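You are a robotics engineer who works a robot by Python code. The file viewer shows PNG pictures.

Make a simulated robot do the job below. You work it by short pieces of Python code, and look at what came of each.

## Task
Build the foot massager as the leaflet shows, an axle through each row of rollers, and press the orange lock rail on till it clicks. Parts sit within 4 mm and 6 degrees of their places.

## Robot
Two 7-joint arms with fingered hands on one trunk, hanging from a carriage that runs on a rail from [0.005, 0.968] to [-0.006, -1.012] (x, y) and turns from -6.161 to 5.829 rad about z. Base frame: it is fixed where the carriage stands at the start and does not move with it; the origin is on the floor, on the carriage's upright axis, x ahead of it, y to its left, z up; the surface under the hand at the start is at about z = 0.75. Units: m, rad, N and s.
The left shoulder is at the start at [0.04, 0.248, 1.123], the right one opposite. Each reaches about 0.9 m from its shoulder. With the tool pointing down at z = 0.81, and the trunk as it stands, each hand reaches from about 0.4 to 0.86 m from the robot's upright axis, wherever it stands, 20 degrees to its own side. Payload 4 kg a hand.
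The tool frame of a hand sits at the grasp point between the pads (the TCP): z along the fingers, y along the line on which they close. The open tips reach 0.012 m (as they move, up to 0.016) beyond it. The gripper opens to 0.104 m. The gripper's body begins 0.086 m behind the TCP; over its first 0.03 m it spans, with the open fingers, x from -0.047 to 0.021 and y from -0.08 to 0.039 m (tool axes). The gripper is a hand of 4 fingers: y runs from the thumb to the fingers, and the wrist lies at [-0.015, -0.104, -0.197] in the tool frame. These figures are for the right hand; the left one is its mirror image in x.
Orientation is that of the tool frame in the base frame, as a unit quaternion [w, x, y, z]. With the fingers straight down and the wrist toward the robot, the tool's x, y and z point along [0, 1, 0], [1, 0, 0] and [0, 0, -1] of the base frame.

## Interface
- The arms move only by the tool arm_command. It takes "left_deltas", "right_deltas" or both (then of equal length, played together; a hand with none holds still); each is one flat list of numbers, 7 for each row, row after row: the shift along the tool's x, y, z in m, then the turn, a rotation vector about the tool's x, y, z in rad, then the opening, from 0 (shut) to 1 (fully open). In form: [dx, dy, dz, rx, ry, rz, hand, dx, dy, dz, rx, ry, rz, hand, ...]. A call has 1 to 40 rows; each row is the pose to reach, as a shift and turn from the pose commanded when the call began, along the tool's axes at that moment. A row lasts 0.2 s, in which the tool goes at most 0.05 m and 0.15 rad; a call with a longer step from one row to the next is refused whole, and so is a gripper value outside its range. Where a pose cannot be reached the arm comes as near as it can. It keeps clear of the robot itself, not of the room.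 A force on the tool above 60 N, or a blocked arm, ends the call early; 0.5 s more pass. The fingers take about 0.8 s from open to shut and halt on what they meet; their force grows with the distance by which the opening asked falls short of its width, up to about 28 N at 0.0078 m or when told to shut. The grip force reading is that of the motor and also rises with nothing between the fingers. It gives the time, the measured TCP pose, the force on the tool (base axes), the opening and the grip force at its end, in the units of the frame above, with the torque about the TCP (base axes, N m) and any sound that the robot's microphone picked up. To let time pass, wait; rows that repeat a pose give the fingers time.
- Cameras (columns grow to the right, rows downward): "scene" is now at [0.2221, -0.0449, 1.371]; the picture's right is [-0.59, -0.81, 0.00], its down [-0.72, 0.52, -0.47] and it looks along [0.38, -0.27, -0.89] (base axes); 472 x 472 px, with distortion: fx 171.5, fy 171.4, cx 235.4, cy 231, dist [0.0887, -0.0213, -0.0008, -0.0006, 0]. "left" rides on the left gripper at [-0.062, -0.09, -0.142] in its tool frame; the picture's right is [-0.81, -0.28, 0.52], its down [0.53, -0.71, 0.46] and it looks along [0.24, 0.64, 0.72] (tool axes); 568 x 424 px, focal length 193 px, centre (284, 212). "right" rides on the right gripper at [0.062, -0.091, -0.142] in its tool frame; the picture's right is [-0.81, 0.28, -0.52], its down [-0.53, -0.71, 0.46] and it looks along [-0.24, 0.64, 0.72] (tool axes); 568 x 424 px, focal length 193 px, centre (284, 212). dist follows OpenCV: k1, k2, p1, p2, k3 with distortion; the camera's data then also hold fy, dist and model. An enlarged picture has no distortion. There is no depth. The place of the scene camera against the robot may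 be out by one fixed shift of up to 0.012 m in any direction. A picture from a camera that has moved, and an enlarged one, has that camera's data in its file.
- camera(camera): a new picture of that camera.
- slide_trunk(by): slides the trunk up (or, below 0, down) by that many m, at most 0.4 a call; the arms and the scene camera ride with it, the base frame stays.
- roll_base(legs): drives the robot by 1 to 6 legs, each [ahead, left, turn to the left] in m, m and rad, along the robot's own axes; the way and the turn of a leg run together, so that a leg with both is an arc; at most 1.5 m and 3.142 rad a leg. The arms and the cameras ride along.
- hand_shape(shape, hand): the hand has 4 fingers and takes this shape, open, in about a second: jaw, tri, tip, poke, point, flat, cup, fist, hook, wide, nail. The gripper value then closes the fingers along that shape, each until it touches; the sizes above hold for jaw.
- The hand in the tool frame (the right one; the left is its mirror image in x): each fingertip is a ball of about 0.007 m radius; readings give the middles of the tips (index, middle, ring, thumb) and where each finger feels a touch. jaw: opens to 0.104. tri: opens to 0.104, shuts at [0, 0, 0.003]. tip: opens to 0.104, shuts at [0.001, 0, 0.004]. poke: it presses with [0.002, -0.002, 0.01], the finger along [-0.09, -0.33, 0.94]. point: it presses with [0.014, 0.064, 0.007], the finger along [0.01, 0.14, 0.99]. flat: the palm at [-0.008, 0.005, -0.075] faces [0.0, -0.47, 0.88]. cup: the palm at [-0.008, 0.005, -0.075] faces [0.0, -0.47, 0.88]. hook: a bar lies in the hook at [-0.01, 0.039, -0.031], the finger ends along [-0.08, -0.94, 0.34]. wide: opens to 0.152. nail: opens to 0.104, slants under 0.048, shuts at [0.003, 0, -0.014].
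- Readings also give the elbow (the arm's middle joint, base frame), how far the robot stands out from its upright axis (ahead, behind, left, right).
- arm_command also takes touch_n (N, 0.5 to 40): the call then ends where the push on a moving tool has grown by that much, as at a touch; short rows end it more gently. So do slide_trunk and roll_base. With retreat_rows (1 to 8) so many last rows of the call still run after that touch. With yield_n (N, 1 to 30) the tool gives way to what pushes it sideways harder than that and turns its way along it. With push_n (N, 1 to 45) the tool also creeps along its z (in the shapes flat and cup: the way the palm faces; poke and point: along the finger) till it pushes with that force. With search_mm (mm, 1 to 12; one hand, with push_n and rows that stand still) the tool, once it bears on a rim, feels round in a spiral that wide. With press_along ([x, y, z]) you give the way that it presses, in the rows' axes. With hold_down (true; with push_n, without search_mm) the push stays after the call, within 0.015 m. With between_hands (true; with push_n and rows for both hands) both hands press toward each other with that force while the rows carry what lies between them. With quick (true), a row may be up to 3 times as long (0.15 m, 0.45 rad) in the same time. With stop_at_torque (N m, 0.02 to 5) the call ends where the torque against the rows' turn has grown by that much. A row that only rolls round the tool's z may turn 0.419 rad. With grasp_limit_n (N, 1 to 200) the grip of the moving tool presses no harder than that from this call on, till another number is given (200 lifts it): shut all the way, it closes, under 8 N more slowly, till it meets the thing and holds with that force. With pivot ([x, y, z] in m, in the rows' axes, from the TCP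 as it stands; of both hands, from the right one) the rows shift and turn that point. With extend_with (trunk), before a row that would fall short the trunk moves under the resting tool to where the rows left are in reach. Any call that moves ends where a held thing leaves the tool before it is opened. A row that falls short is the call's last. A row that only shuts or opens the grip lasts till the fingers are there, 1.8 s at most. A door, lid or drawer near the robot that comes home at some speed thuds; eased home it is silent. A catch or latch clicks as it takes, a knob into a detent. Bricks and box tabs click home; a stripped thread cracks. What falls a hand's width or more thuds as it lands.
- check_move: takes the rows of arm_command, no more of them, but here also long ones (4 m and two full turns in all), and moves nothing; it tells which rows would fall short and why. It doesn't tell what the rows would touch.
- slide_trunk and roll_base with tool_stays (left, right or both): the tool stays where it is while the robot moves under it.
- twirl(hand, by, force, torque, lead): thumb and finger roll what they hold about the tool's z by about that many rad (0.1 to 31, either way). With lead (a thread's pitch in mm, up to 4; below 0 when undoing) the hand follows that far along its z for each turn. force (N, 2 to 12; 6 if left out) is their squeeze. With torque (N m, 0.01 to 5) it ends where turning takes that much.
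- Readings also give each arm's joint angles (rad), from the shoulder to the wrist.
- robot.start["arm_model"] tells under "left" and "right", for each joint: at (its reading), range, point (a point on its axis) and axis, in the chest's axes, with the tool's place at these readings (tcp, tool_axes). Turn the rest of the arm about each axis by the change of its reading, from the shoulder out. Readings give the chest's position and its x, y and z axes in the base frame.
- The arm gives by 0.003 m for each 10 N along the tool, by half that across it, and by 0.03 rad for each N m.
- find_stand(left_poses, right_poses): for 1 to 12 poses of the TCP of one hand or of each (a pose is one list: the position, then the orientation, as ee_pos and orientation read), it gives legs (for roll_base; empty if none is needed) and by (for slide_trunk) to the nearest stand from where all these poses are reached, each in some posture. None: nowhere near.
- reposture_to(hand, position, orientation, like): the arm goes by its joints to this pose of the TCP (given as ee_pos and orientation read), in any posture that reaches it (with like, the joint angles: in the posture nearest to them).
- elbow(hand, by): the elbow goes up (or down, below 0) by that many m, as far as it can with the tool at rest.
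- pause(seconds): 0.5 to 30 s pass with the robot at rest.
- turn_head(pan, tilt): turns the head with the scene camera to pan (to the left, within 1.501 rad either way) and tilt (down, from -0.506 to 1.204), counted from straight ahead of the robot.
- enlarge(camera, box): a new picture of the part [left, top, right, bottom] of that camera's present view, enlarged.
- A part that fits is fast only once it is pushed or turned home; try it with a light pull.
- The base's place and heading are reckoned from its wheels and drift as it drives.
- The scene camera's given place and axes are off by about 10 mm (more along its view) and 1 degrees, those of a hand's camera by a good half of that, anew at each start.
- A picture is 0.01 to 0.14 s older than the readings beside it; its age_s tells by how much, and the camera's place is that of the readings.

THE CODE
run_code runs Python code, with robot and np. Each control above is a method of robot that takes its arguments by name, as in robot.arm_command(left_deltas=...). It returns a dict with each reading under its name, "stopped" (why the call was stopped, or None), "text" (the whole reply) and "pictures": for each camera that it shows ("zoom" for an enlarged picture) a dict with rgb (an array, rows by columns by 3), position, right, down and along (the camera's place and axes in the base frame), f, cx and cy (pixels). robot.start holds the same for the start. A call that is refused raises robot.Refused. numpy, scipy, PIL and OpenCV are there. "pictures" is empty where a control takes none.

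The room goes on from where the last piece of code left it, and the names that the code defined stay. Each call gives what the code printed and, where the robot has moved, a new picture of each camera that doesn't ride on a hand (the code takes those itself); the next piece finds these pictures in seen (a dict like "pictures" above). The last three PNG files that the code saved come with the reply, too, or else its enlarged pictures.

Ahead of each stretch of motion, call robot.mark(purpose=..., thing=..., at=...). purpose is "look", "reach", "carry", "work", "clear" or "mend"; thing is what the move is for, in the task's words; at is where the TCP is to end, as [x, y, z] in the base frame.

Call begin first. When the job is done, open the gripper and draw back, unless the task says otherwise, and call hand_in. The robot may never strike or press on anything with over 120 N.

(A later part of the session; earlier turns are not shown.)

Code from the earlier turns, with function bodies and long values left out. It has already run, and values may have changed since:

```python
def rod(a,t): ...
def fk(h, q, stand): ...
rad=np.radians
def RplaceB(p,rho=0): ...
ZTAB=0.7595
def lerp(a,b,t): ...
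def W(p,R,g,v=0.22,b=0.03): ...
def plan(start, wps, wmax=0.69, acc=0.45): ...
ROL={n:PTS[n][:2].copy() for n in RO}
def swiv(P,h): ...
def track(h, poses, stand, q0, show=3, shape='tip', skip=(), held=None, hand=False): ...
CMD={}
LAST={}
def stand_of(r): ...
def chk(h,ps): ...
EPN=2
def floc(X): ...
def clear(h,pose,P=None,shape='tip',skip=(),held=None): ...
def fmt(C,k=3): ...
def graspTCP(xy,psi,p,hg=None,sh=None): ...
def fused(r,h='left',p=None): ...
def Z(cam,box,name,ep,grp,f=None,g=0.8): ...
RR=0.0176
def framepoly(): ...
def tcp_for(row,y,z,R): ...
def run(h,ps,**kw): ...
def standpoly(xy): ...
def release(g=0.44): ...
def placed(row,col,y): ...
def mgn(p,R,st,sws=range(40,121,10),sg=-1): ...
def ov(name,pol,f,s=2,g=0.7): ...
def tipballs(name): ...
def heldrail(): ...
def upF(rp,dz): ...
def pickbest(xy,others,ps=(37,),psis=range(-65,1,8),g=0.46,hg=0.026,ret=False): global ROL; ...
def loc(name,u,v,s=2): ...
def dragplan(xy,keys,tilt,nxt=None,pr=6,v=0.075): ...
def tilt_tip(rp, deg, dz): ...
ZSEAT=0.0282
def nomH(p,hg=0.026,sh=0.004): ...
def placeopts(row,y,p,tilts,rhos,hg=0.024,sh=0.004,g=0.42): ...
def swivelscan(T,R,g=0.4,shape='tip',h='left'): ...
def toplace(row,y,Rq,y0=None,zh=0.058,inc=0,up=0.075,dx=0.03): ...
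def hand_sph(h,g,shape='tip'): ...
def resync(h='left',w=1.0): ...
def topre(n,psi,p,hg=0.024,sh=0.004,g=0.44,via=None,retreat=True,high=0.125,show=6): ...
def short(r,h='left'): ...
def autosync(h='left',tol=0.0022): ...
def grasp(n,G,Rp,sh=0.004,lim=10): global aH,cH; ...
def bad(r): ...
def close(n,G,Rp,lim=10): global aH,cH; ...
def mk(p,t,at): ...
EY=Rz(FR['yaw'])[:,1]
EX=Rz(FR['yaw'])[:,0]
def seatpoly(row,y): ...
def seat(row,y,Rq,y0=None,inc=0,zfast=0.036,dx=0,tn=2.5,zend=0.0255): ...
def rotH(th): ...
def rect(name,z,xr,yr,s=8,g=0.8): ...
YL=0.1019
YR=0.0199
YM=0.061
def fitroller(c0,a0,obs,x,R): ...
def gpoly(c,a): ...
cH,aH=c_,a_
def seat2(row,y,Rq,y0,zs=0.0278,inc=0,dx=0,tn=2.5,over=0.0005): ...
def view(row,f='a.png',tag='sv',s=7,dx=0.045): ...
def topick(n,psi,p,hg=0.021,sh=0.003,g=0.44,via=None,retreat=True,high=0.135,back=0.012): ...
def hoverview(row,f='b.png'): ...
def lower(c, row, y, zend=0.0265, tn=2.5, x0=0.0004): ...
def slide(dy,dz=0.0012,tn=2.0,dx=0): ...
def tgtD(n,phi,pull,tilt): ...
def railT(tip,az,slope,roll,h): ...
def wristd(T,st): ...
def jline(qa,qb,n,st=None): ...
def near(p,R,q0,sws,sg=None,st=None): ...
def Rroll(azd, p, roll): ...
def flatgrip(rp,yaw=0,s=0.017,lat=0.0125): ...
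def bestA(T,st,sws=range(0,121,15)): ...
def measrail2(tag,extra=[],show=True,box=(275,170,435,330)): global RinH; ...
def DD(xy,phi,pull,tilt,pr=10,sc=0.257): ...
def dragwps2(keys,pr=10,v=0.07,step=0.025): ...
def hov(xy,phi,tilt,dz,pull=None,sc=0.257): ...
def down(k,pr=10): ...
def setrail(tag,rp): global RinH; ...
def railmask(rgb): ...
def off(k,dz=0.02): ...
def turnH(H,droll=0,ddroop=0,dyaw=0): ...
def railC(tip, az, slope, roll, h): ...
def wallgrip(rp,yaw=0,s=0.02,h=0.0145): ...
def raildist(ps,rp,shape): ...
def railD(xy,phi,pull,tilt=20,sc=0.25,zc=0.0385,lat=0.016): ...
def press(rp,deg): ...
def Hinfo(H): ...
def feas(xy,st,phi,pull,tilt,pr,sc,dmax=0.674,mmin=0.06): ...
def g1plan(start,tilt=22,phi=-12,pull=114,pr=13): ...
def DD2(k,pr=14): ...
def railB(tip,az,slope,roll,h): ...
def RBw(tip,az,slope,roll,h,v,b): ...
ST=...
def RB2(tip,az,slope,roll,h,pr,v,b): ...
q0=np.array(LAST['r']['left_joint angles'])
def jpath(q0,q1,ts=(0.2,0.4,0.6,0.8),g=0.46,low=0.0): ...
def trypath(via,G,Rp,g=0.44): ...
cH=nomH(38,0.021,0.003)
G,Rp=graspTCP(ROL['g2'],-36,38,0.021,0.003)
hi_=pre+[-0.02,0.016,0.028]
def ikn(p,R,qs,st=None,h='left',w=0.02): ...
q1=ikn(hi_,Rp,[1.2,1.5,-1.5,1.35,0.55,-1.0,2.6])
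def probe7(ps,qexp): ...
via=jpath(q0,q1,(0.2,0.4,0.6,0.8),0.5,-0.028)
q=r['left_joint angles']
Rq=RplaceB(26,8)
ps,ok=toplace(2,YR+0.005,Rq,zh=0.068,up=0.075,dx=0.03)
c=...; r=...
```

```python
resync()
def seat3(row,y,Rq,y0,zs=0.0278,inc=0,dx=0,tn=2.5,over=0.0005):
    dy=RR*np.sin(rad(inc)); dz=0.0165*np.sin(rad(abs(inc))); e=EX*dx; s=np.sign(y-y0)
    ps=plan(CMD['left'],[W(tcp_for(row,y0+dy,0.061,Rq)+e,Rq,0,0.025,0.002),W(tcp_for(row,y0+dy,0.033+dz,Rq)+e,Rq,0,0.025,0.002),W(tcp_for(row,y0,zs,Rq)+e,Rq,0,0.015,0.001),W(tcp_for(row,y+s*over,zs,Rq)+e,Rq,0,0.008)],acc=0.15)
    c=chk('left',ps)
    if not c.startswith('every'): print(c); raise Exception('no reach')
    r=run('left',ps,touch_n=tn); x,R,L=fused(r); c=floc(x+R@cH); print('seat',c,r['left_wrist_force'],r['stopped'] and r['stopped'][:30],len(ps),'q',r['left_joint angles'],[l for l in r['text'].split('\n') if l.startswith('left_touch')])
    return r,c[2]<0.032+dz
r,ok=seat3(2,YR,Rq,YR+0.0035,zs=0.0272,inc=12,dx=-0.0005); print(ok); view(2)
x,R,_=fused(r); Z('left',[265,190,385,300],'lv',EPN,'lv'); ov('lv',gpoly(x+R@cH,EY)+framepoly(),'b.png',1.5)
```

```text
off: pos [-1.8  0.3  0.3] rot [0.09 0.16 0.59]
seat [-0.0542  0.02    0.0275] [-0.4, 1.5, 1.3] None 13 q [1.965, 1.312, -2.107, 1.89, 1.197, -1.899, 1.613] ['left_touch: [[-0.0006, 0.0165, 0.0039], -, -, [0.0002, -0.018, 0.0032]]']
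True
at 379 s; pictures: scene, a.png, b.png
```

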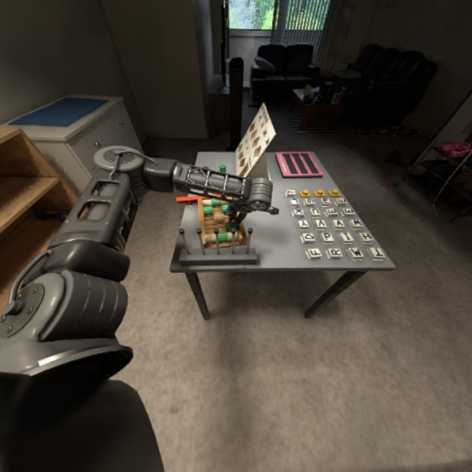

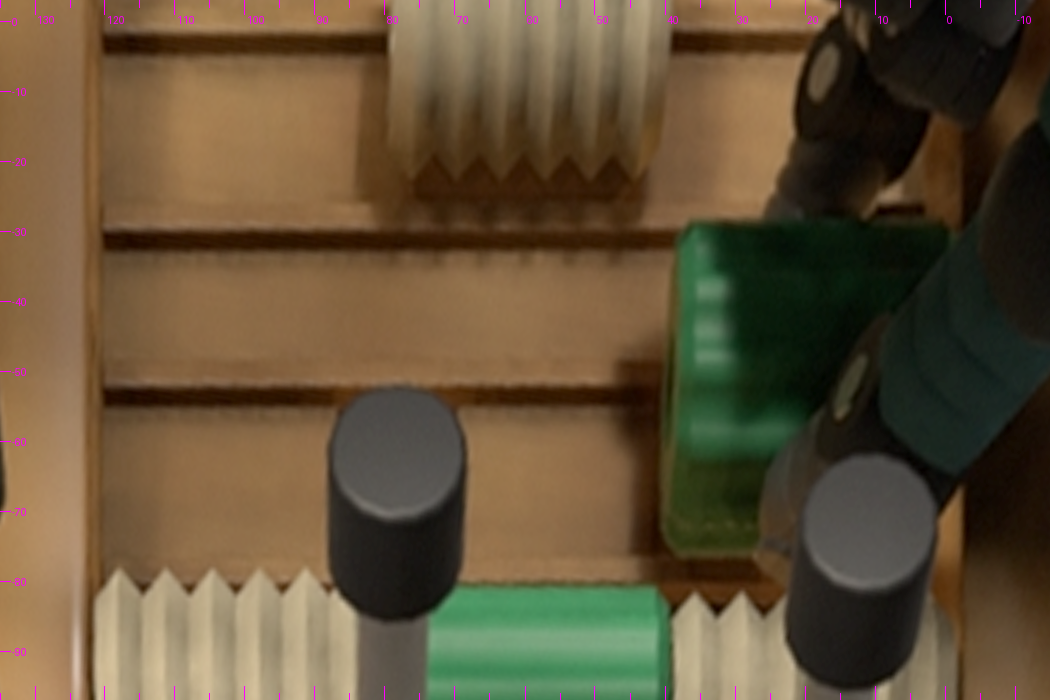

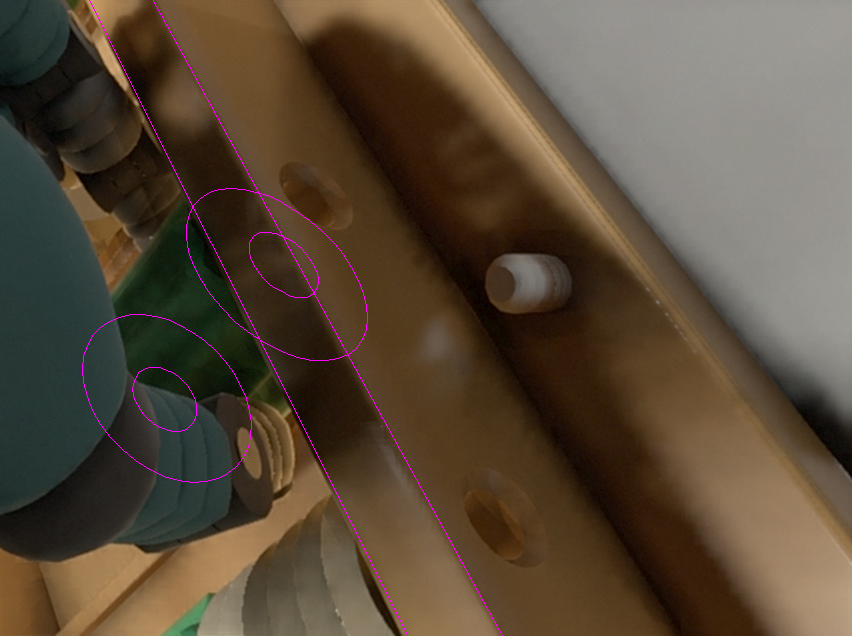

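```python
r=release(0.35); short(r); placed(2,'R',0.0199); autosync()
for psi in (-33,-38,-43):
    for p in (34,37):
        G,R=graspTCP(ROL['g1'],psi,p,0.021,0.003); m_=mgn(G,R,ST,range(50,101,10))
        print(psi,p,round(wristd((G,R),ST)[0],3),'mg %.2f sw %d'%m_[:2],fmt(clear('left',(G,R,0.44),fk('left',m_[2],ST)[2] if m_[2] is not None else None,skip=['g1']),5))
G,Rp,ps,ok=topick('g1',-40,35,high=0.125)
```

```text
off: pos [-1.3  0.1 -1. ] rot [0.08 0.14 0.66]
  t 380.3 stop None F [0.0, 0.5, 0.0] w 0.0343 gf 0.1 q [1.965, 1.314, -2.107, 1.89, 1.196, -1.897, 1.614] elb [0.5675, 0.1032, 1.0393] ['left_touch: [[-0.01, 0.0342, -0.0203], -, -, -]']
-33 34 0.672 mg 0.27 sw 50 curl/table 10 tipF/table 15 tipT/table 15 curl/b1 16 knuck/b1 16
-33 37 0.675 mg 0.20 sw 50 curl/table 13 tipF/table 15 tipT/table 15 curl/b1 16 knuck/b1 17
-38 34 0.668 mg 0.33 sw 60 knuck/b1 10 curl/table 10 curl/b1 10 tipF/table 15 tipT/table 15
-38 37 0.671 mg 0.28 sw 50 curl/b1 10 knuck/b1 10 curl/table 13 tipF/table 15 tipT/table 15
-43 34 0.667 mg 0.35 sw 60 knuck/b1 3 curl/b1 5 curl/table 10 knuck/b2 11 tipF/table 15
-43 37 0.67 mg 0.30 sw 50 knuck/b1 3 curl/b1 5 knuck/b2 12 curl/table 13 tipF/table 15
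19 every row is in reach
(array([ 0.835 ,  1.0208, -0.3995,  0.5477,  0.1487, -0.6362,  2.1184]), 'n=19 bad [7] marg [0.6 0.9 0.3 0.5 1.6 0.  0.7] sw 80..123 | upper/ax1 5@18 tipF/2R 6@0 tipT/2R 7@0 fing/wallR 7@0 curl/b1 7@17 knuck/b1 7@18 tipF/wallR 10@0')
at 381 s; pictures: scene
```

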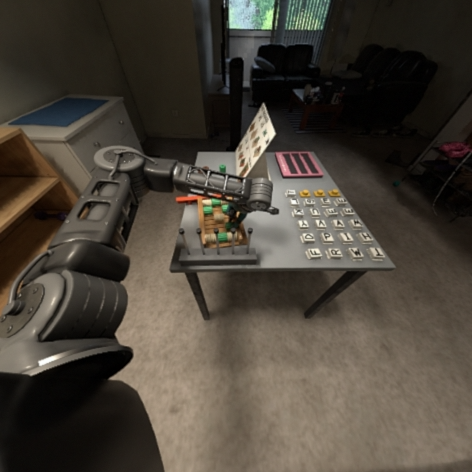

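```python
for psi,p in ((-36,35),(-38,36)):
    G,Rp=graspTCP(ROL['g1'],psi,p,0.022,0.003); print(psi,p,wristd((G,Rp),ST)); swivelscan(G,Rp)
print(r['text'])
G2,R2=graspTCP((1.008,-0.132),-36,38,0.021,0.003); F=fk('left',np.array([0.609,1.248,-0.628,1.059,0.312,-0.991,2.487]),ST); print(np.degrees(swiv(F[2],'left')),fmt(clear('left',(G2,R2,0.4),F[2],skip=['table']),8))
```

```text
-36 35 (np.float64(0.6701898733855648), array([ 0.8738, -0.1   ,  0.8761]))
  sw 40 [ 1.5  1.  -2.4  0.5  1.1 -0.5  2.7] [0.56 0.02 0.99] upper/ax1 36 wrist/b4 44
  sw 50 [ 1.5  1.1 -2.2  0.5  1.  -0.5  2.7] [0.56 0.03 0.98] upper/ax1 34 wrist/b4 44
  sw 60 [ 1.4  1.1 -2.   0.5  0.8 -0.6  2.6] [0.56 0.03 0.98] upper/ax1 31 elbow/ax1 41
  sw 70 [ 1.3  1.1 -1.7  0.5  0.7 -0.6  2.6] [0.56 0.04 0.97] upper/ax1 27 elbow/ax1 38
  sw 80 [ 1.2  1.1 -1.5  0.5  0.6 -0.6  2.5] [0.56 0.04 0.96] upper/ax1 23 elbow/ax1 33
  sw 90 [ 1.1  1.1 -1.2  0.5  0.5 -0.6  2.4] [0.56 0.04 0.95] upper/ax1 18 elbow/ax1 29
  sw 100 [ 1.   1.1 -1.   0.5  0.4 -0.7  2.4] [0.56 0.04 0.94] upper/ax1 13 elbow/ax1 24
  sw 110 [ 1.   1.  -0.7  0.5  0.2 -0.7  2.3] [0.55 0.04 0.93] upper/ax1 7 elbow/ax1 18
  sw 120 [ 0.9  1.  -0.5  0.5  0.1 -0.7  2.2] [0.55 0.03 0.92] upper/ax1 0 elbow/ax1 13
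  sw 130 [ 0.9  1.  -0.3  0.5 -0.  -0.7  2.2] [0.55 0.03 0.92] upper/ax1 -7 elbow/ax1 7
-38 36 (np.float64(0.6701637901924924), array([ 0.876 , -0.094 ,  0.8791]))
  sw 40 [ 1.6  1.  -2.4  0.5  1.1 -0.5  2.6] [0.56 0.02 0.99] upper/ax1 39 elbow/ax1 48
  sw 50 [ 1.5  1.1 -2.2  0.5  1.  -0.5  2.6] [0.56 0.03 0.99] upper/ax1 36 elbow/ax1 46
  sw 60 [ 1.4  1.1 -2.   0.5  0.9 -0.5  2.5] [0.56 0.04 0.98] upper/ax1 34 elbow/ax1 44
  sw 70 [ 1.3  1.1 -1.7  0.5  0.8 -0.6  2.5] [0.56 0.04 0.97] upper/ax1 30 elbow/ax1 40
  sw 80 [ 1.2  1.1 -1.5  0.5  0.6 -0.6  2.4] [0.56 0.04 0.96] upper/ax1 26 elbow/ax1 36
  sw 90 [ 1.1  1.1 -1.2  0.5  0.5 -0.6  2.4] [0.56 0.04 0.95] upper/ax1 21 elbow/ax1 32
  sw 100 [ 1.   1.1 -1.   0.5  0.4 -0.6  2.3] [0.56 0.04 0.94] upper/ax1 15 elbow/ax1 27
  sw 110 [ 1.   1.1 -0.7  0.5  0.3 -0.6  2.2] [0.55 0.04 0.93] upper/ax1 9 elbow/ax1 21
  sw 120 [ 0.9  1.  -0.5  0.5  0.2 -0.7  2.2] [0.55 0.04 0.93] upper/ax1 3 elbow/ax1 15
  sw 130 [ 0.9  1.  -0.3  0.5  0.  -0.7  2.1] [0.55 0.03 0.92] upper/ax1 -4 elbow/ax1 9
clock: 380.3
left_ee_pos: [0.624, -0.1589, 0.7838]
left_orientation: [-0.216, 0.644, 0.728, 0.094]
left_wrist_force: [0.0, 0.5, 0.0]
left_mean force: [-0.21, 0.89, 0.88]
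left_torque: [-0.04, 0.0, 0.02]
left_width: 0.0343
left_finger_force: 0.1
left_shape: tip
left_fingertips: [[0.0002, 0.0245, 0.0041], [0.0093, -0.0031, -0.0586], [0.0248, -0.0034, -0.0651], [0.0006, -0.0276, 0.0031]]
left_touch: [[-0.01, 0.0342, -0.0203], -, -, -]
left_joint angles: [1.965, 1.314, -2.107, 1.89, 1.196, -1.897, 1.614]
left_elbow: [0.5675, 0.1032, 1.0393]
right_ee_pos: [-0.1469, -0.548, 0.9101]
right_orientation: [0.001, 0.976, 0.218, 0.0]
right_wrist_force: [-0.7, 0.1, -0.3]
right_mean force: [0.21, -0.11, 0.14]
right_torque: [0.02, -0.06, -0.01]
right_width: 0.1036
right_finger_force: 0.1
right_shape: jaw
right_fingertips: [[0.0055, 0.058, 0.0037], [-0.012, 0.0594, 0.0043], [-0.0282, 0.0591, 0.0002], [-0.0001, -0.0589, 0.0021]]
right_joint angles: [0.389, 1.995, -0.246, 2.309, 1.552, -0.916, 0.747]
right_elbow: [-0.4867, -0.2509, 1.1421]
left joints allow a turn about the tool's z of: [3.316, -0.873]
trunk travel left (down, up): [-0.22, 0.543]
robot x, y, heading: [0.0016, 0.0031, -1.128]
stands out: [0.528, 0.094, 0.628, 0.629]
chest position: [-0.0008, -0.0004, 1.0135]
chest axes: [[0.4258, -0.9048, 0.0], [0.9048, 0.4258, 0.0], [0.0, 0.0, 1.0]]
head pan, tilt: [1.1, 0.85]
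98.3055163085362 thumb/b4 28 palm/b4 32 flange/b4 32 tipT/leaflet 32 tipF/g1 32 thumb/leaflet 35 flange/rail 38 fing/g1 40
at 381 s; pictures: none, as the robot has not moved
```

```python
def topre(n,psi,p,hg=0.021,sh=0.003,g=0.44,high=0.135):
    G,Rp=graspTCP(ROL[n],psi,p,hg,sh); pre=G-0.022*Rp[:,2]+[0,0,0.028]; P0=CMD['left']; wp=[]
    wp.append(W(P0[0]-0.008*P0[1][:,2]+[0,0,0.014],P0[1],P0[2],0.08,0.008))
    wp.append(W(P0[0]-0.018*P0[1][:,2]+[0.004,0,0.048],P0[1],P0[2],0.15,0.03))
    m_=0.45*P0[0]+0.55*pre; m_[2]=ZTAB+high; wp.append(W(m_,lerp(P0,(G,Rp,0),0.7)[1],g,0.23,0.06))
    wp+=[W(pre,Rp,g,0.2)]
    ps=plan(P0,wp); ps2=plan(ps[-1],[W(G-0.008*Rp[:,2]+[0,0,0.006],Rp,g,0.09,0.008),W(G,Rp,g,0.05)])
    c=chk('left',ps+ps2); print(len(ps),c.split('\n')[0]); print(track('left',ps+ps2,stand_of(LAST['r']),LAST['r']['left_joint angles'],hand=True,show=9,skip=[n,'table']))
    return G,Rp,ps,ps2,c.startswith('every')
ST=stand_of(r)
G,Rp,ps,ps2,ok=topre('g1',-37,36,hg=0.0215,high=0.125)
if ok:
    mk('reach','green roller',G); r=run('left',ps); short(r); print(bad(r)); ST=stand_of(r)
    F=fk('left',np.array(r['left_joint angles']),ST); sw=np.degrees(swiv(F[2],'left')); print('sw',sw,ST,fmt(clear('left',CMD['left'],F[2],skip=['table']),4))
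    if not bad(r) and sw<100 and r['left_joint angles'][5]<0:
        r=run('left',ps2); short(r); print(bad(r))
    Z('left',[265,190,385,300],'lg',EPN,'lg'); ov('lg',standpoly(ROL['g1'])+tipballs('lg'),'a.png',1.2); view(2,'b.png',dx=0.08)
```

```text
17 every row is in reach
(array([ 0.875 ,  0.9775, -0.3371,  0.512 ,  0.0437, -0.688 ,  2.1242]), 'n=21 bad [7] marg [0.5 1.  0.2 0.5 1.6 0.  0.9] sw 80..129 | upper/ax1 -6@20 tipF/2R 6@0 tipT/2R 6@0 fing/wallR 7@0 elbow/ax1 9@20 tipF/wallR 10@0 curl/b1 11@19 tipT/wallR 11@0 tipT/1R 12@0')
  off: pos [-2.3  2.8 -4.7] rot [0.05 0.26 0.36]
  t 384.3 stop None F [-1.0, -0.5, 0.5] w 0.0443 gf 0.1 q [1.614, 1.272, -2.047, 0.812, 0.733, -0.696, 2.608] elb [0.5682, 0.0894, 1.0126] []
False
sw 66.72142190813982 (0.0005, np.float64(-1.1308526199055888), 1.0208) curl/b1 21 tipF/g1 24 tipT/g1 25 curl/b2 33
  off: pos [-2.   4.1 -4.3] rot [0.29 0.34 0.47]
  t 385.6 stop None F [-0.2, 0.4, -0.1] w 0.0443 gf 0.0 q [1.408, 1.091, -2.021, 0.503, 0.897, -0.555, 2.573] elb [0.5625, 0.0322, 0.9823] []
False
at 386 s; pictures: scene, a.png, b.png
```

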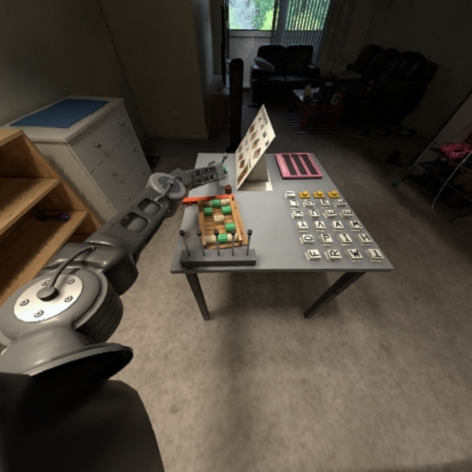

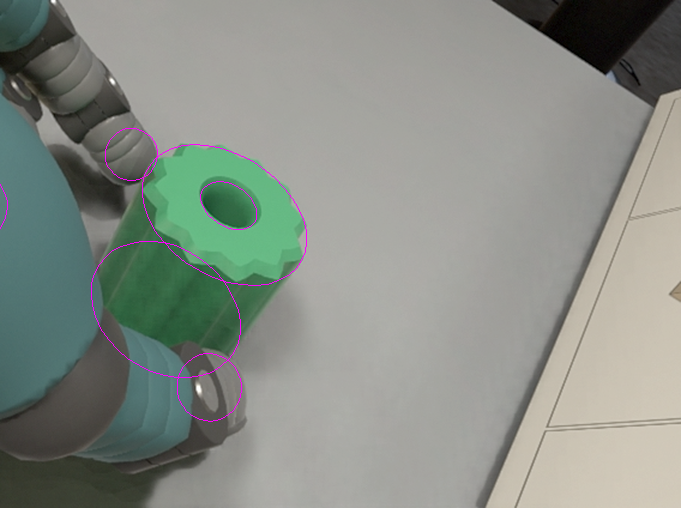

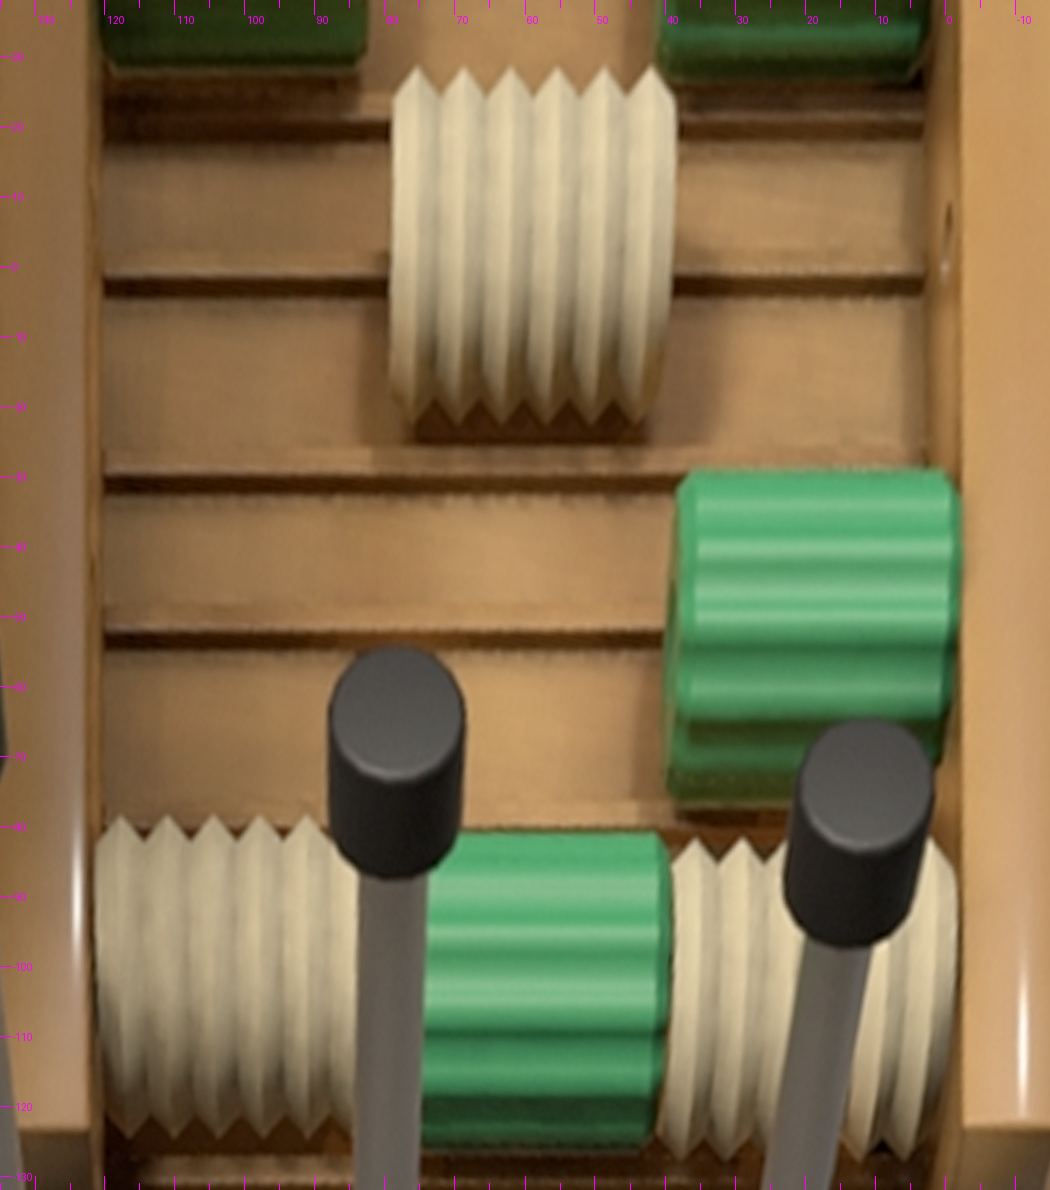

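```python
corr=np.array([0.0022,-0.0035,0.0035]); G=G+corr
r=run('left',[(G,Rp,0.40)]); r=close('g1',G,Rp)
Rq=RplaceB(31,6); ps,ok=toplace(2,YL-0.005,Rq,zh=0.066,up=0.075,dx=0.03)
if ok:
    mk('carry','green roller',tcp_for(2,YL,ZSEAT,Rq))
    r=run('left',ps); short(r); print(bad(r)); c=hoverview(2)
```

```text
off: pos [-2.9  4.7 -4.4] rot [0.29 0.34 0.47]
  off: pos [-3.1  4.4 -4.5] rot [0.29 0.34 0.47]
  t 387.1 stop None F [0.1, 0.3, -0.1] w 0.0314 gf 10.4 q [1.408, 1.079, -2.014, 0.483, 0.909, -0.557, 2.553] elb [0.5634, 0.0297, 0.9803] ['left_touch: [[0.0001, 0.0164, 0.0044], -, -, [-0.0009, -0.0181, 0.0043]]']
cH [ 0.0001 -0.0006  0.0085] sh 0.004222739638992159
18 every row is in reach
(array([-0.2271,  2.0171, -0.0164,  2.0862,  1.3949, -1.7267,  1.6326]), 'n=18 bad [] marg [0.9 0.5 0.6 0.4 1.5 0.1 0.5] sw 61..91 | held/wallL 13@17 knuck/b1 21@0 held/1L 25@17 curl/b1 27@0 knuck/b2 27@0 held/3M 27@17 held/1M 27@17')
  off: pos [-1.2 -0.7  2. ] rot [0.25 0.48 0.72]
  t 393.9 stop None F [0.2, 0.6, 0.0] w 0.0265 gf 4.3 q [-0.222, 2.049, -0.021, 2.079, 1.436, -1.716, 1.628] elb [0.531, 0.1371, 1.1549] ['left_touch: [[-0.0008, 0.0161, 0.0045], -, -, [-0.0013, -0.0168, 0.0052]]']
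False
model [-0.0534  0.0964  0.0681]
at 394 s; pictures: scene, b.png, a.png
```

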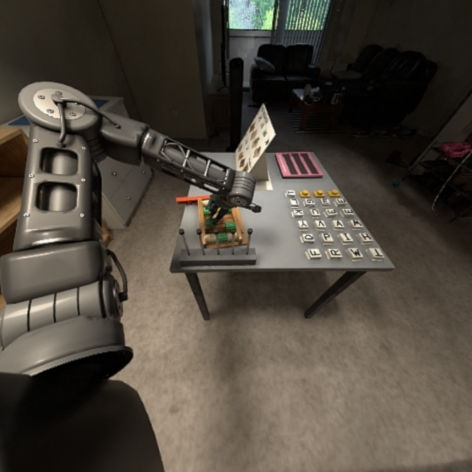

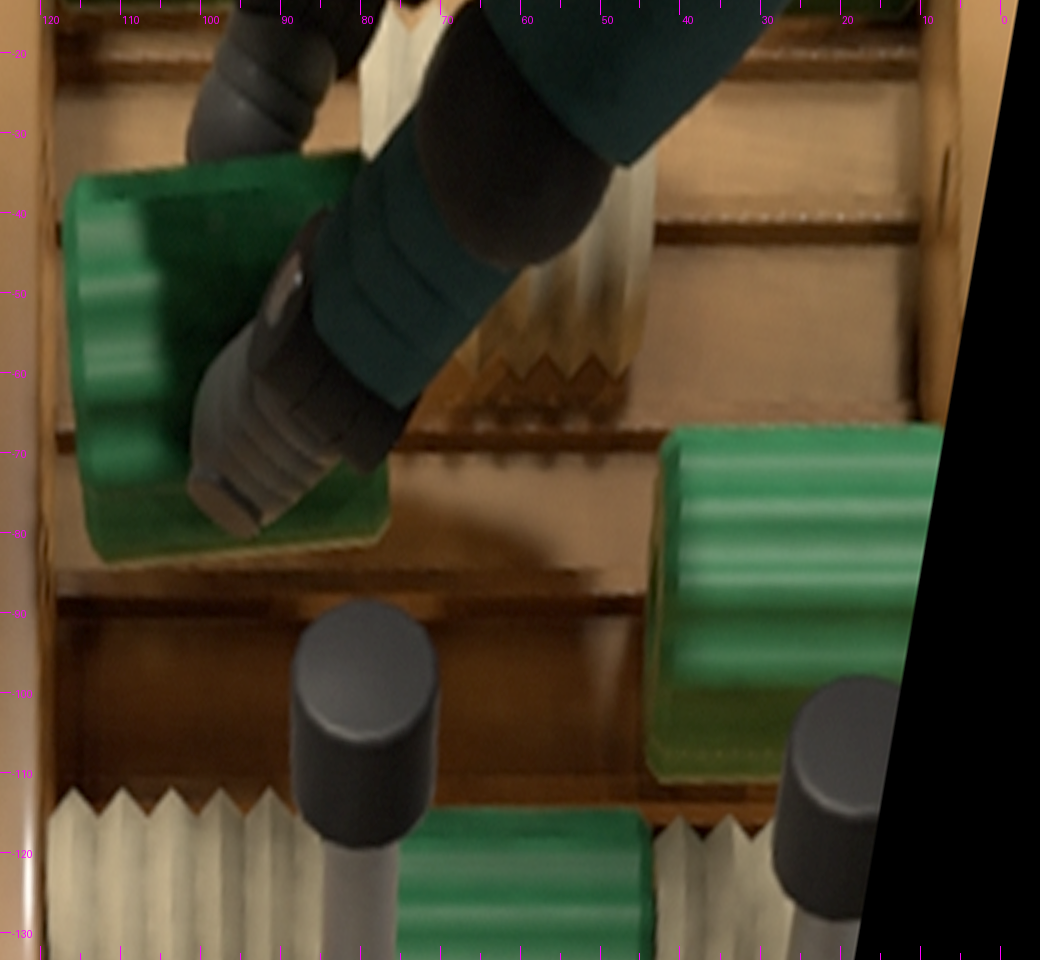

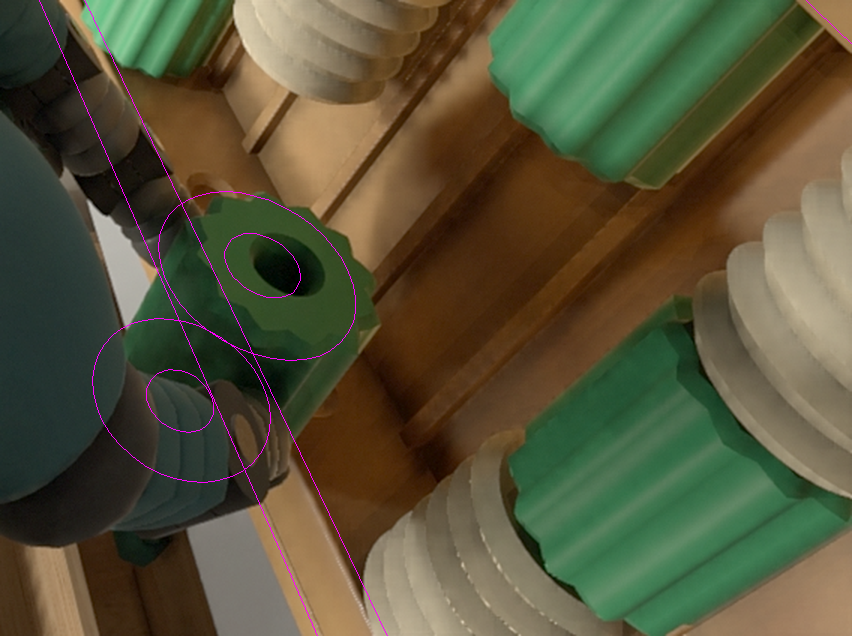

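```python
resync()
f=np.cross(aH,[0,1,0]); f*=np.sign(f[2]); cH=cH+0.005*f
x,R,_=fused(LAST['r']); print(floc(x+R@cH))
def seat4(row,y,Rq,y0,zs=0.0278,dx=0,tn=2.5,over=0.0005):
    e=EX*dx; s=np.sign(y-y0)
    ps=plan(CMD['left'],[W(tcp_for(row,y0,0.057,Rq)+e,Rq,0,0.03,0.002),W(tcp_for(row,y0,0.034,Rq)+e,Rq,0,0.03,0.002),W(tcp_for(row,y0,zs,Rq)+e,Rq,0,0.015,0.001),W(tcp_for(row,y+s*over,zs,Rq)+e,Rq,0,0.008)],acc=0.15)
    c=chk('left',ps)
    if not c.startswith('every'): print(c); raise Exception('no reach')
    r=run('left',ps,touch_n=tn); x,R,L=fused(r); c=floc(x+R@cH); print('seat',c,len(ps)); short(r)
    return r,c[2]<0.032
ps=plan(CMD['left'],[W(tcp_for(2,0.0975,0.057,Rq),Rq,0,0.03,0.002),W(tcp_for(2,0.0975,0.034,Rq),Rq,0,0.03,0.002),W(tcp_for(2,0.0975,0.0274,Rq),Rq,0,0.015,0.001),W(tcp_for(2,YL+0.0005,0.0274,Rq),Rq,0,0.008)],acc=0.15)
r=run('left',ps,touch_n=2.5); x,R,L=fused(r); print('seat',floc(x+R@cH),len(ps)); short(r); view(2)
Z('left',[265,190,385,300],'lv',EPN,'lv'); ov('lv',gpoly(x+R@cH,EY)+framepoly(),'b.png',1.5)
```

```text
[-0.054   0.096   0.0631]
  off: pos [ 0.4 -4.2 -0.2] rot [0.14 0.57 0.66]
seat [-0.0523  0.0982  0.0272] 11
  t 396.4 stop stopped in row 10 (left hand): the force on the tool changed by as much as was asked; the commanded pose now lies on the row's line, as far along as the tool got F [-1.0, -0.2, 2.8] w 0.0279 gf 5.1 q [-0.314, 2.018, -0.016, 2.075, 1.379, -1.669, 1.676] elb [0.5367, 0.1292, 1.1422] ['left_touch: [[-0.0011, 0.0164, 0.0046], -, -, [-0.0003, -0.0159, 0.0051]]']
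at 396 s; pictures: scene, a.png, b.png
```

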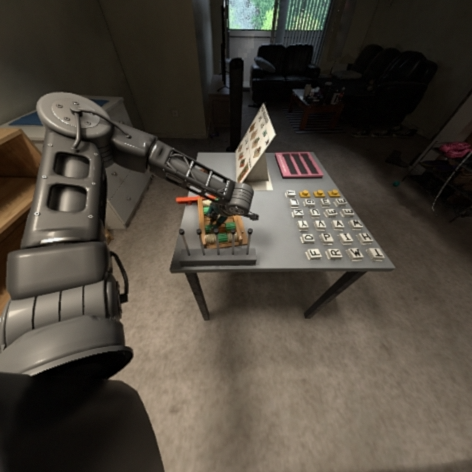

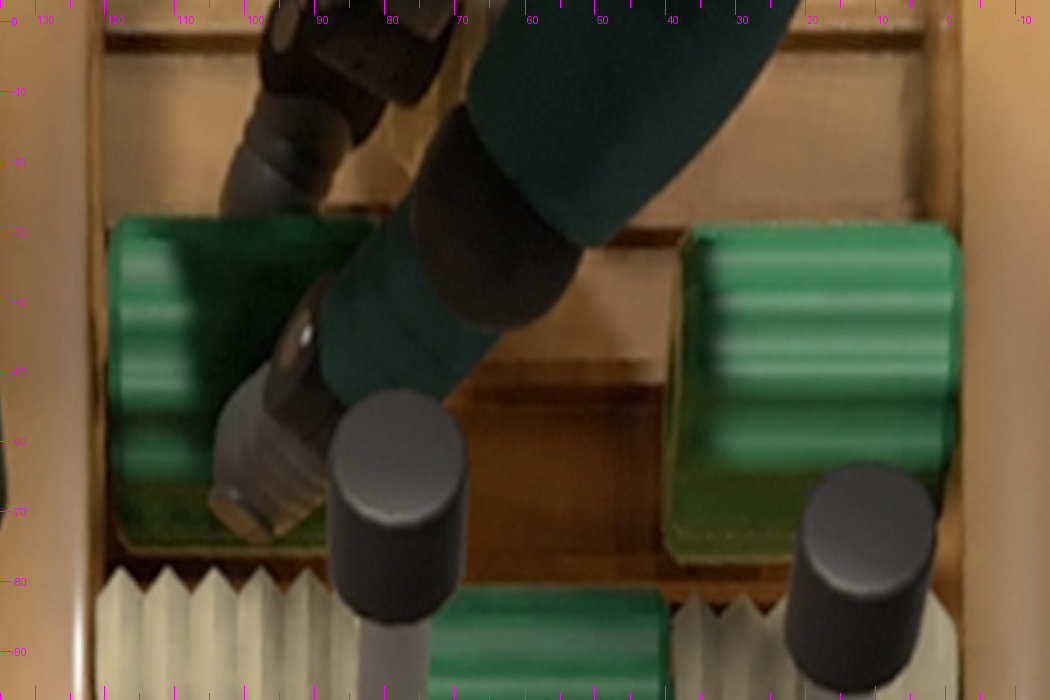

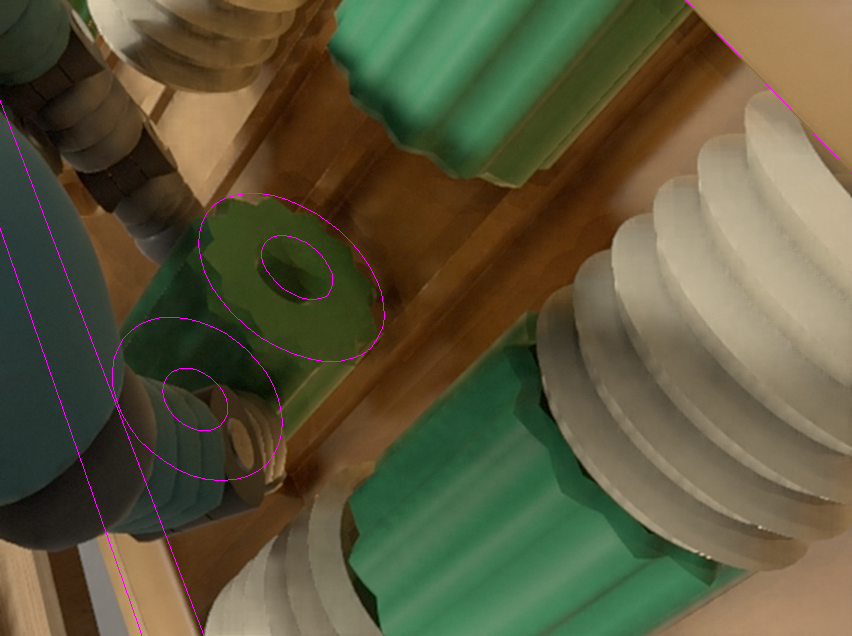

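```python
r=slide(0.0042,0.0012); view(2)
```

```text
off: pos [-0.4 -1.1 -1. ] rot [0.06 0.64 0.69]
[-0.0527  0.1013  0.0276]
  t 397.3 stop None F [-0.4, -1.2, 1.7] w 0.0275 gf 4.6 q [-0.29, 2.014, -0.037, 2.086, 1.375, -1.67, 1.674] elb [0.5377, 0.1325, 1.1425] ['left_touch: [[-0.0007, 0.0163, 0.0049], -, -, [-0.0007, -0.0157, 0.005]]']
at 397 s; pictures: scene, a.png
```

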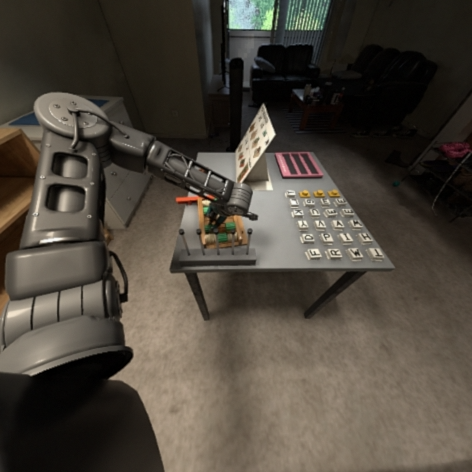

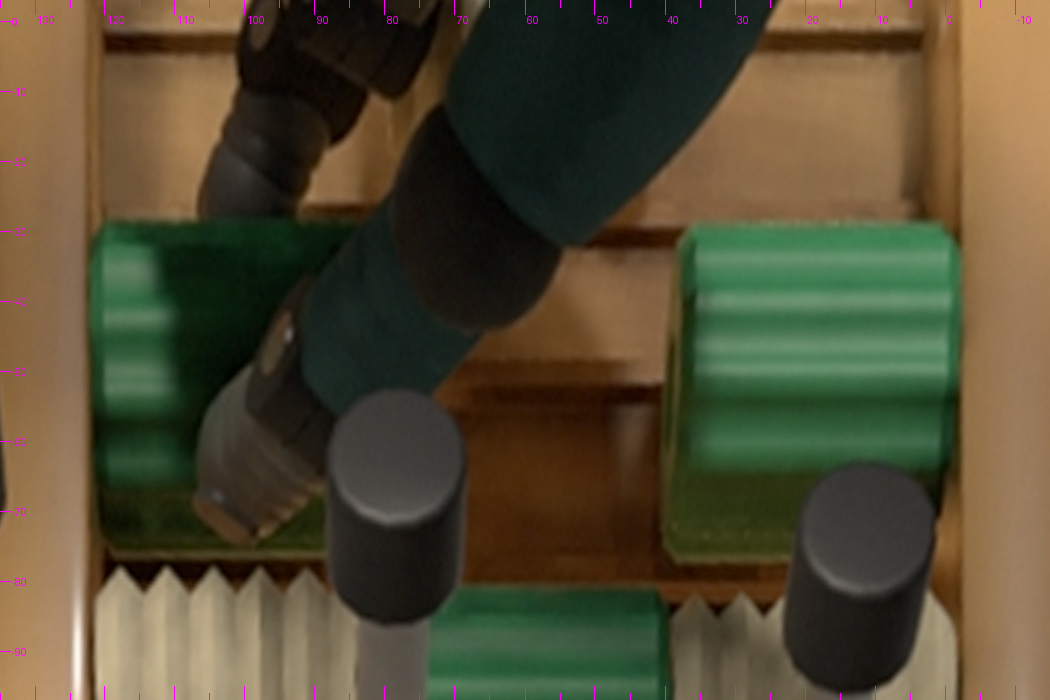

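```python
r=release(0.335); short(r); placed(2,'L',0.1019); placed(3,'M',0.060); autosync(); ST=stand_of(r)
for n in ('b4','b3'):
    R_={k:v for k,v in ROL.items() if k!=n}
    for p in (30,34,38,42,46,50):
        print(n,p,[ (lambda b:(round(b[0]*1000),b[1],b[3]))(pickbest(ROL[n],dict(R_),ps=(p,),psis=range(-80,11,10),g=0.43,hg=hg)) for hg in (0.021,0.025)])
for row,y in ((4,YM),(2,YM),(3,YL),(3,YR)):
    for p in (30,34,38): placeopts(row,y,p,(p,),(-4,0,4,8,12) if row==2 else (-4,0,4),hg=0.021,sh=0.002,g=0.35)
```

```text
off: pos [-0.4 -0.5 -1.7] rot [0.14 0.57 0.66]
  t 398.4 stop None F [0.2, 0.3, 0.0] w 0.036 gf 0.0 q [-0.288, 2.012, -0.04, 2.086, 1.374, -1.67, 1.676] elb [0.5353, 0.1343, 1.139] []
b4 30 [(4, -80, 'flange/wallL 4 palm/rail 10'), (8, -80, 'flange/wallL 8 palm/rail 14')]
b4 34 [(13, -80, 'thumb/rail 13 flange/wallL 13'), (15, -80, 'thumb/rail 15 flange/wallL 17')]
b4 38 [(14, -80, 'thumb/rail 14 flange/wallL 22'), (16, -80, 'thumb/rail 16 tipT/rail 24')]
b4 42 [(15, -80, 'thumb/rail 15 tipT/rail 24'), (16, -80, 'thumb/rail 16 tipT/rail 24')]
b4 46 [(16, -80, 'thumb/rail 16 tipT/rail 24'), (16, -80, 'thumb/rail 16 tipT/rail 24')]
b4 50 [(16, -80, 'thumb/rail 16 tipT/rail 24'), (17, -80, 'thumb/rail 17 tipT/rail 24')]
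b3 30 [(22, -50, 'flange/rail 22 tipF/b2 22'), (22, -50, 'tipF/b2 22 flange/rail 25')]
b3 34 [(26, -40, 'flange/rail 26 tipF/b2 27'), (27, -30, 'flange/rail 27 tipF/b2 32')]
b3 38 [(30, -30, 'tipF/b2 32 flange/rail 33'), (30, -30, 'tipF/b2 32 flange/rail 37')]
b3 42 [(30, -30, 'tipF/b2 32 fing/b2 42'), (30, -30, 'tipF/b2 32 fing/b2 42')]
b3 46 [(30, -30, 'tipF/b2 32 fing/b2 41'), (30, -30, 'tipF/b2 32 fing/b2 41')]
b3 50 [(30, -30, 'tipF/b2 32 fing/b2 40'), (30, -30, 'tipF/b2 32 fing/b2 40')]
4 y 0.061 p 30 tilt 30 rho -4 mg 0.45 sw 50 thumb/3M -0 fing/5M 2 tipF/5M 2 fing/5R 4 tipT/3M 4
4 y 0.061 p 30 tilt 30 rho 0 mg 0.45 sw 50 fing/5M -1 tipF/5M 1 thumb/3M 2 fing/5R 2 tipT/3M 4
4 y 0.061 p 30 tilt 30 rho 4 mg 0.45 sw 50 fing/5M -3 fing/5R 0 tipF/5M 1 thumb/3M 4 tipT/3M 5
4 y 0.061 p 34 tilt 34 rho -4 mg 0.43 sw 50 thumb/3M -1 fing/5M 1 tipF/5M 2 fing/5R 3 tipT/3M 4
4 y 0.061 p 34 tilt 34 rho 0 mg 0.44 sw 50 fing/5M -1 fing/5R 1 thumb/3M 1 tipF/5M 1 tipT/3M 4
4 y 0.061 p 34 tilt 34 rho 4 mg 0.44 sw 50 fing/5M -3 fing/5R -0 tipF/5M 1 thumb/3M 3 tipT/3M 5
4 y 0.061 p 38 tilt 38 rho -4 mg 0.37 sw 50 thumb/3M -1 fing/5M 1 tipF/5M 2 fing/5R 2 tipT/3M 4
4 y 0.061 p 38 tilt 38 rho 0 mg 0.40 sw 50 fing/5M -2 fing/5R 0 thumb/3M 1 tipF/5M 1 tipT/3M 4
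4 y 0.061 p 38 tilt 38 rho 4 mg 0.43 sw 50 fing/5M -4 fing/5R -1 tipF/5M 1 thumb/3M 3 tipT/3M 5
2 y 0.061 p 30 tilt 30 rho -4 mg -1.00 sw 0 wrist/ax5 -2 thumb/1M -0 fing/3M 2 tipF/3M 2 thumb/1R 3
2 y 0.061 p 30 tilt 30 rho 0 mg -1.00 sw 0 fing/3M -1 tipF/3M 1 thumb/1M 2 tipT/1M 4 thumb/1R 5
2 y 0.061 p 30 tilt 30 rho 4 mg 0.39 sw 50 fing/3M -3 tipF/3M 1 thumb/1M 4 tipT/1M 5 thumb/1R 6
2 y 0.061 p 30 tilt 30 rho 8 mg 0.39 sw 50 fing/3M -5 tipF/3M 1 tipT/1M 6 thumb/1M 6 thumb/1R 8
2 y 0.061 p 30 tilt 30 rho 12 mg 0.40 sw 50 fing/3M -7 tipF/3M 1 tipT/1M 7 thumb/1M 8 thumb/2R 9
2 y 0.061 p 34 tilt 34 rho -4 mg -1.00 sw 0 wrist/ax5 -3 thumb/1M -1 fing/3M 1 tipF/3M 2 thumb/1R 3
2 y 0.061 p 34 tilt 34 rho 0 mg -1.00 sw 0 fing/3M -1 thumb/1M 1 tipF/3M 1 thumb/1R 4 tipT/1M 4
2 y 0.061 p 34 tilt 34 rho 4 mg 0.38 sw 50 fing/3M -3 tipF/3M 1 thumb/1M 3 tipT/1M 5 thumb/1R 6
2 y 0.061 p 34 tilt 34 rho 8 mg 0.38 sw 50 fing/3M -5 tipF/3M 1 thumb/1M 5 tipT/1M 6 thumb/1R 7
2 y 0.061 p 34 tilt 34 rho 12 mg 0.39 sw 50 fing/3M -7 tipF/3M 1 tipT/1M 6 thumb/1M 7 thumb/2R 8
2 y 0.061 p 38 tilt 38 rho -4 mg -1.00 sw 0 wrist/ax5 -2 thumb/1M -1 fing/3M 1 tipF/3M 2 thumb/1R 2
2 y 0.061 p 38 tilt 38 rho 0 mg -1.00 sw 0 fing/3M -2 thumb/1M 1 tipF/3M 1 thumb/1R 3 tipT/1M 4
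2 y 0.061 p 38 tilt 38 rho 4 mg 0.34 sw 50 fing/3M -4 tipF/3M 1 thumb/1M 3 thumb/1R 5 tipT/1M 5
2 y 0.061 p 38 tilt 38 rho 8 mg 0.37 sw 50 fing/3M -6 tipF/3M 1 thumb/1M 5 tipT/1M 6 thumb/1R 7
2 y 0.061 p 38 tilt 38 rho 12 mg 0.38 sw 50 fing/3M -7 tipF/3M 1 tipT/1M 6 thumb/1M 7 thumb/2R 8
3 y 0.102 p 30 tilt 30 rho -4 mg 0.44 sw 50 thumb/2L -0 fing/4L 2 tipF/4L 2 tipT/2L 4 thumb/3M 10
3 y 0.102 p 30 tilt 30 rho 0 mg 0.45 sw 50 fing/4L -1 tipF/4L 1 thumb/2L 2 tipT/2L 4 thumb/3M 10
3 y 0.102 p 30 tilt 30 rho 4 mg 0.45 sw 50 fing/4L -3 tipF/4L 1 thumb/2L 4 tipT/2L 5 thumb/3M 10
3 y 0.102 p 34 tilt 34 rho -4 mg 0.39 sw 50 thumb/2L -1 fing/4L 1 tipF/4L 2 tipT/2L 4 thumb/3M 9
3 y 0.102 p 34 tilt 34 rho 0 mg 0.43 sw 50 fing/4L -1 thumb/2L 1 tipF/4L 1 tipT/2L 4 thumb/3M 9
3 y 0.102 p 34 tilt 34 rho 4 mg 0.45 sw 50 fing/4L -3 tipF/4L 1 thumb/2L 3 tipT/2L 5 thumb/3M 9
3 y 0.102 p 38 tilt 38 rho -4 mg 0.33 sw 50 thumb/2L -1 fing/4L 1 tipF/4L 2 tipT/2L 4 thumb/3M 8
3 y 0.102 p 38 tilt 38 rho 0 mg 0.37 sw 50 fing/4L -2 thumb/2L 1 tipF/4L 1 tipT/2L 4 thumb/3M 8
3 y 0.102 p 38 tilt 38 rho 4 mg 0.40 sw 50 fing/4L -4 tipF/4L 1 thumb/2L 3 tipT/2L 5 thumb/3M 8
3 y 0.020 p 30 tilt 30 rho -4 mg 0.37 sw 50 thumb/2R -0 thumb/wallR -0 fing/wallR 1 fing/4R 2 tipF/4R 2
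3 y 0.020 p 30 tilt 30 rho 0 mg 0.37 sw 50 fing/4R -1 fing/wallR -0 thumb/wallR 0 tipF/4R 1 thumb/2R 2
3 y 0.020 p 30 tilt 30 rho 4 mg 0.38 sw 50 fing/4R -3 fing/wallR -1 thumb/wallR 1 tipF/4R 1 thumb/2R 4
3 y 0.020 p 34 tilt 34 rho -4 mg 0.35 sw 50 thumb/wallR -1 thumb/2R -1 fing/wallR -1 fing/4R 1 tipF/4R 2
3 y 0.020 p 34 tilt 34 rho 0 mg 0.36 sw 50 fing/wallR -2 fing/4R -1 thumb/wallR -1 thumb/2R 1 tipF/4R 1
3 y 0.020 p 34 tilt 34 rho 4 mg 0.36 sw 50 fing/4R -3 fing/wallR -2 thumb/wallR -0 tipF/4R 1 thumb/2R 3
3 y 0.020 p 38 tilt 38 rho -4 mg 0.29 sw 50 thumb/wallR -2 fing/wallR -2 thumb/2R -1 fing/4R 1 tipF/4R 2
3 y 0.020 p 38 tilt 38 rho 0 mg 0.31 sw 50 fing/wallR -3 thumb/wallR -2 fing/4R -2 thumb/2R 1 tipF/4R 1
3 y 0.020 p 38 tilt 38 rho 4 mg 0.32 sw 50 fing/4R -4 fing/wallR -3 thumb/wallR -1 tipF/4R 1 thumb/2R 3
at 398 s; pictures: scene
```

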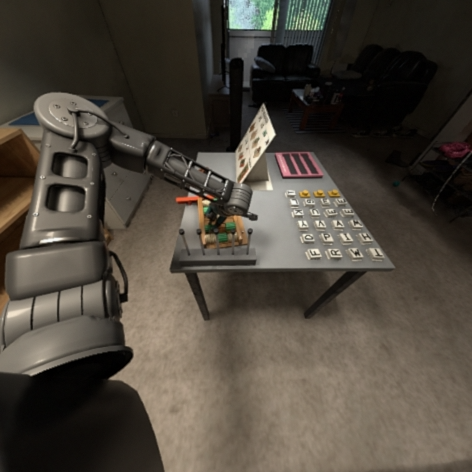

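```python
for psi in (-60,-68,-76):
    for p in (36,40):
        G,R=graspTCP(ROL['b4'],psi,p,0.0225,0.0025); m_=mgn(G,R,ST,range(50,101,10))
        print(psi,p,'mg %.2f sw %d'%m_[:2],np.round(m_[2],2),fmt(clear('left',(G,R,0.43),fk('left',m_[2],ST)[2] if m_[2] is not None else None,skip=['b4','table']),4))
G,Rp,ps,ps2,ok=topre('b4',-72,37,hg=0.0225,sh=0.0025,g=0.43,high=0.115)
```

```text
Traceback (most recent call last):
  File "code228", line 4, in <module>
    print(psi,p,'mg %.2f sw %d'%m_[:2],np.round(m_[2],2),fmt(clear('left',(G,R,0.43),fk('left',m_[2],ST)[2] if m_[2] is not None else None,skip=['b4','table']),4))
                                       ~~~~~~~~^^^^^^^^^
TypeError: unsupported operand type(s) for *: 'NoneType' and 'float'
at 398 s; pictures: none, as the robot has not moved
```

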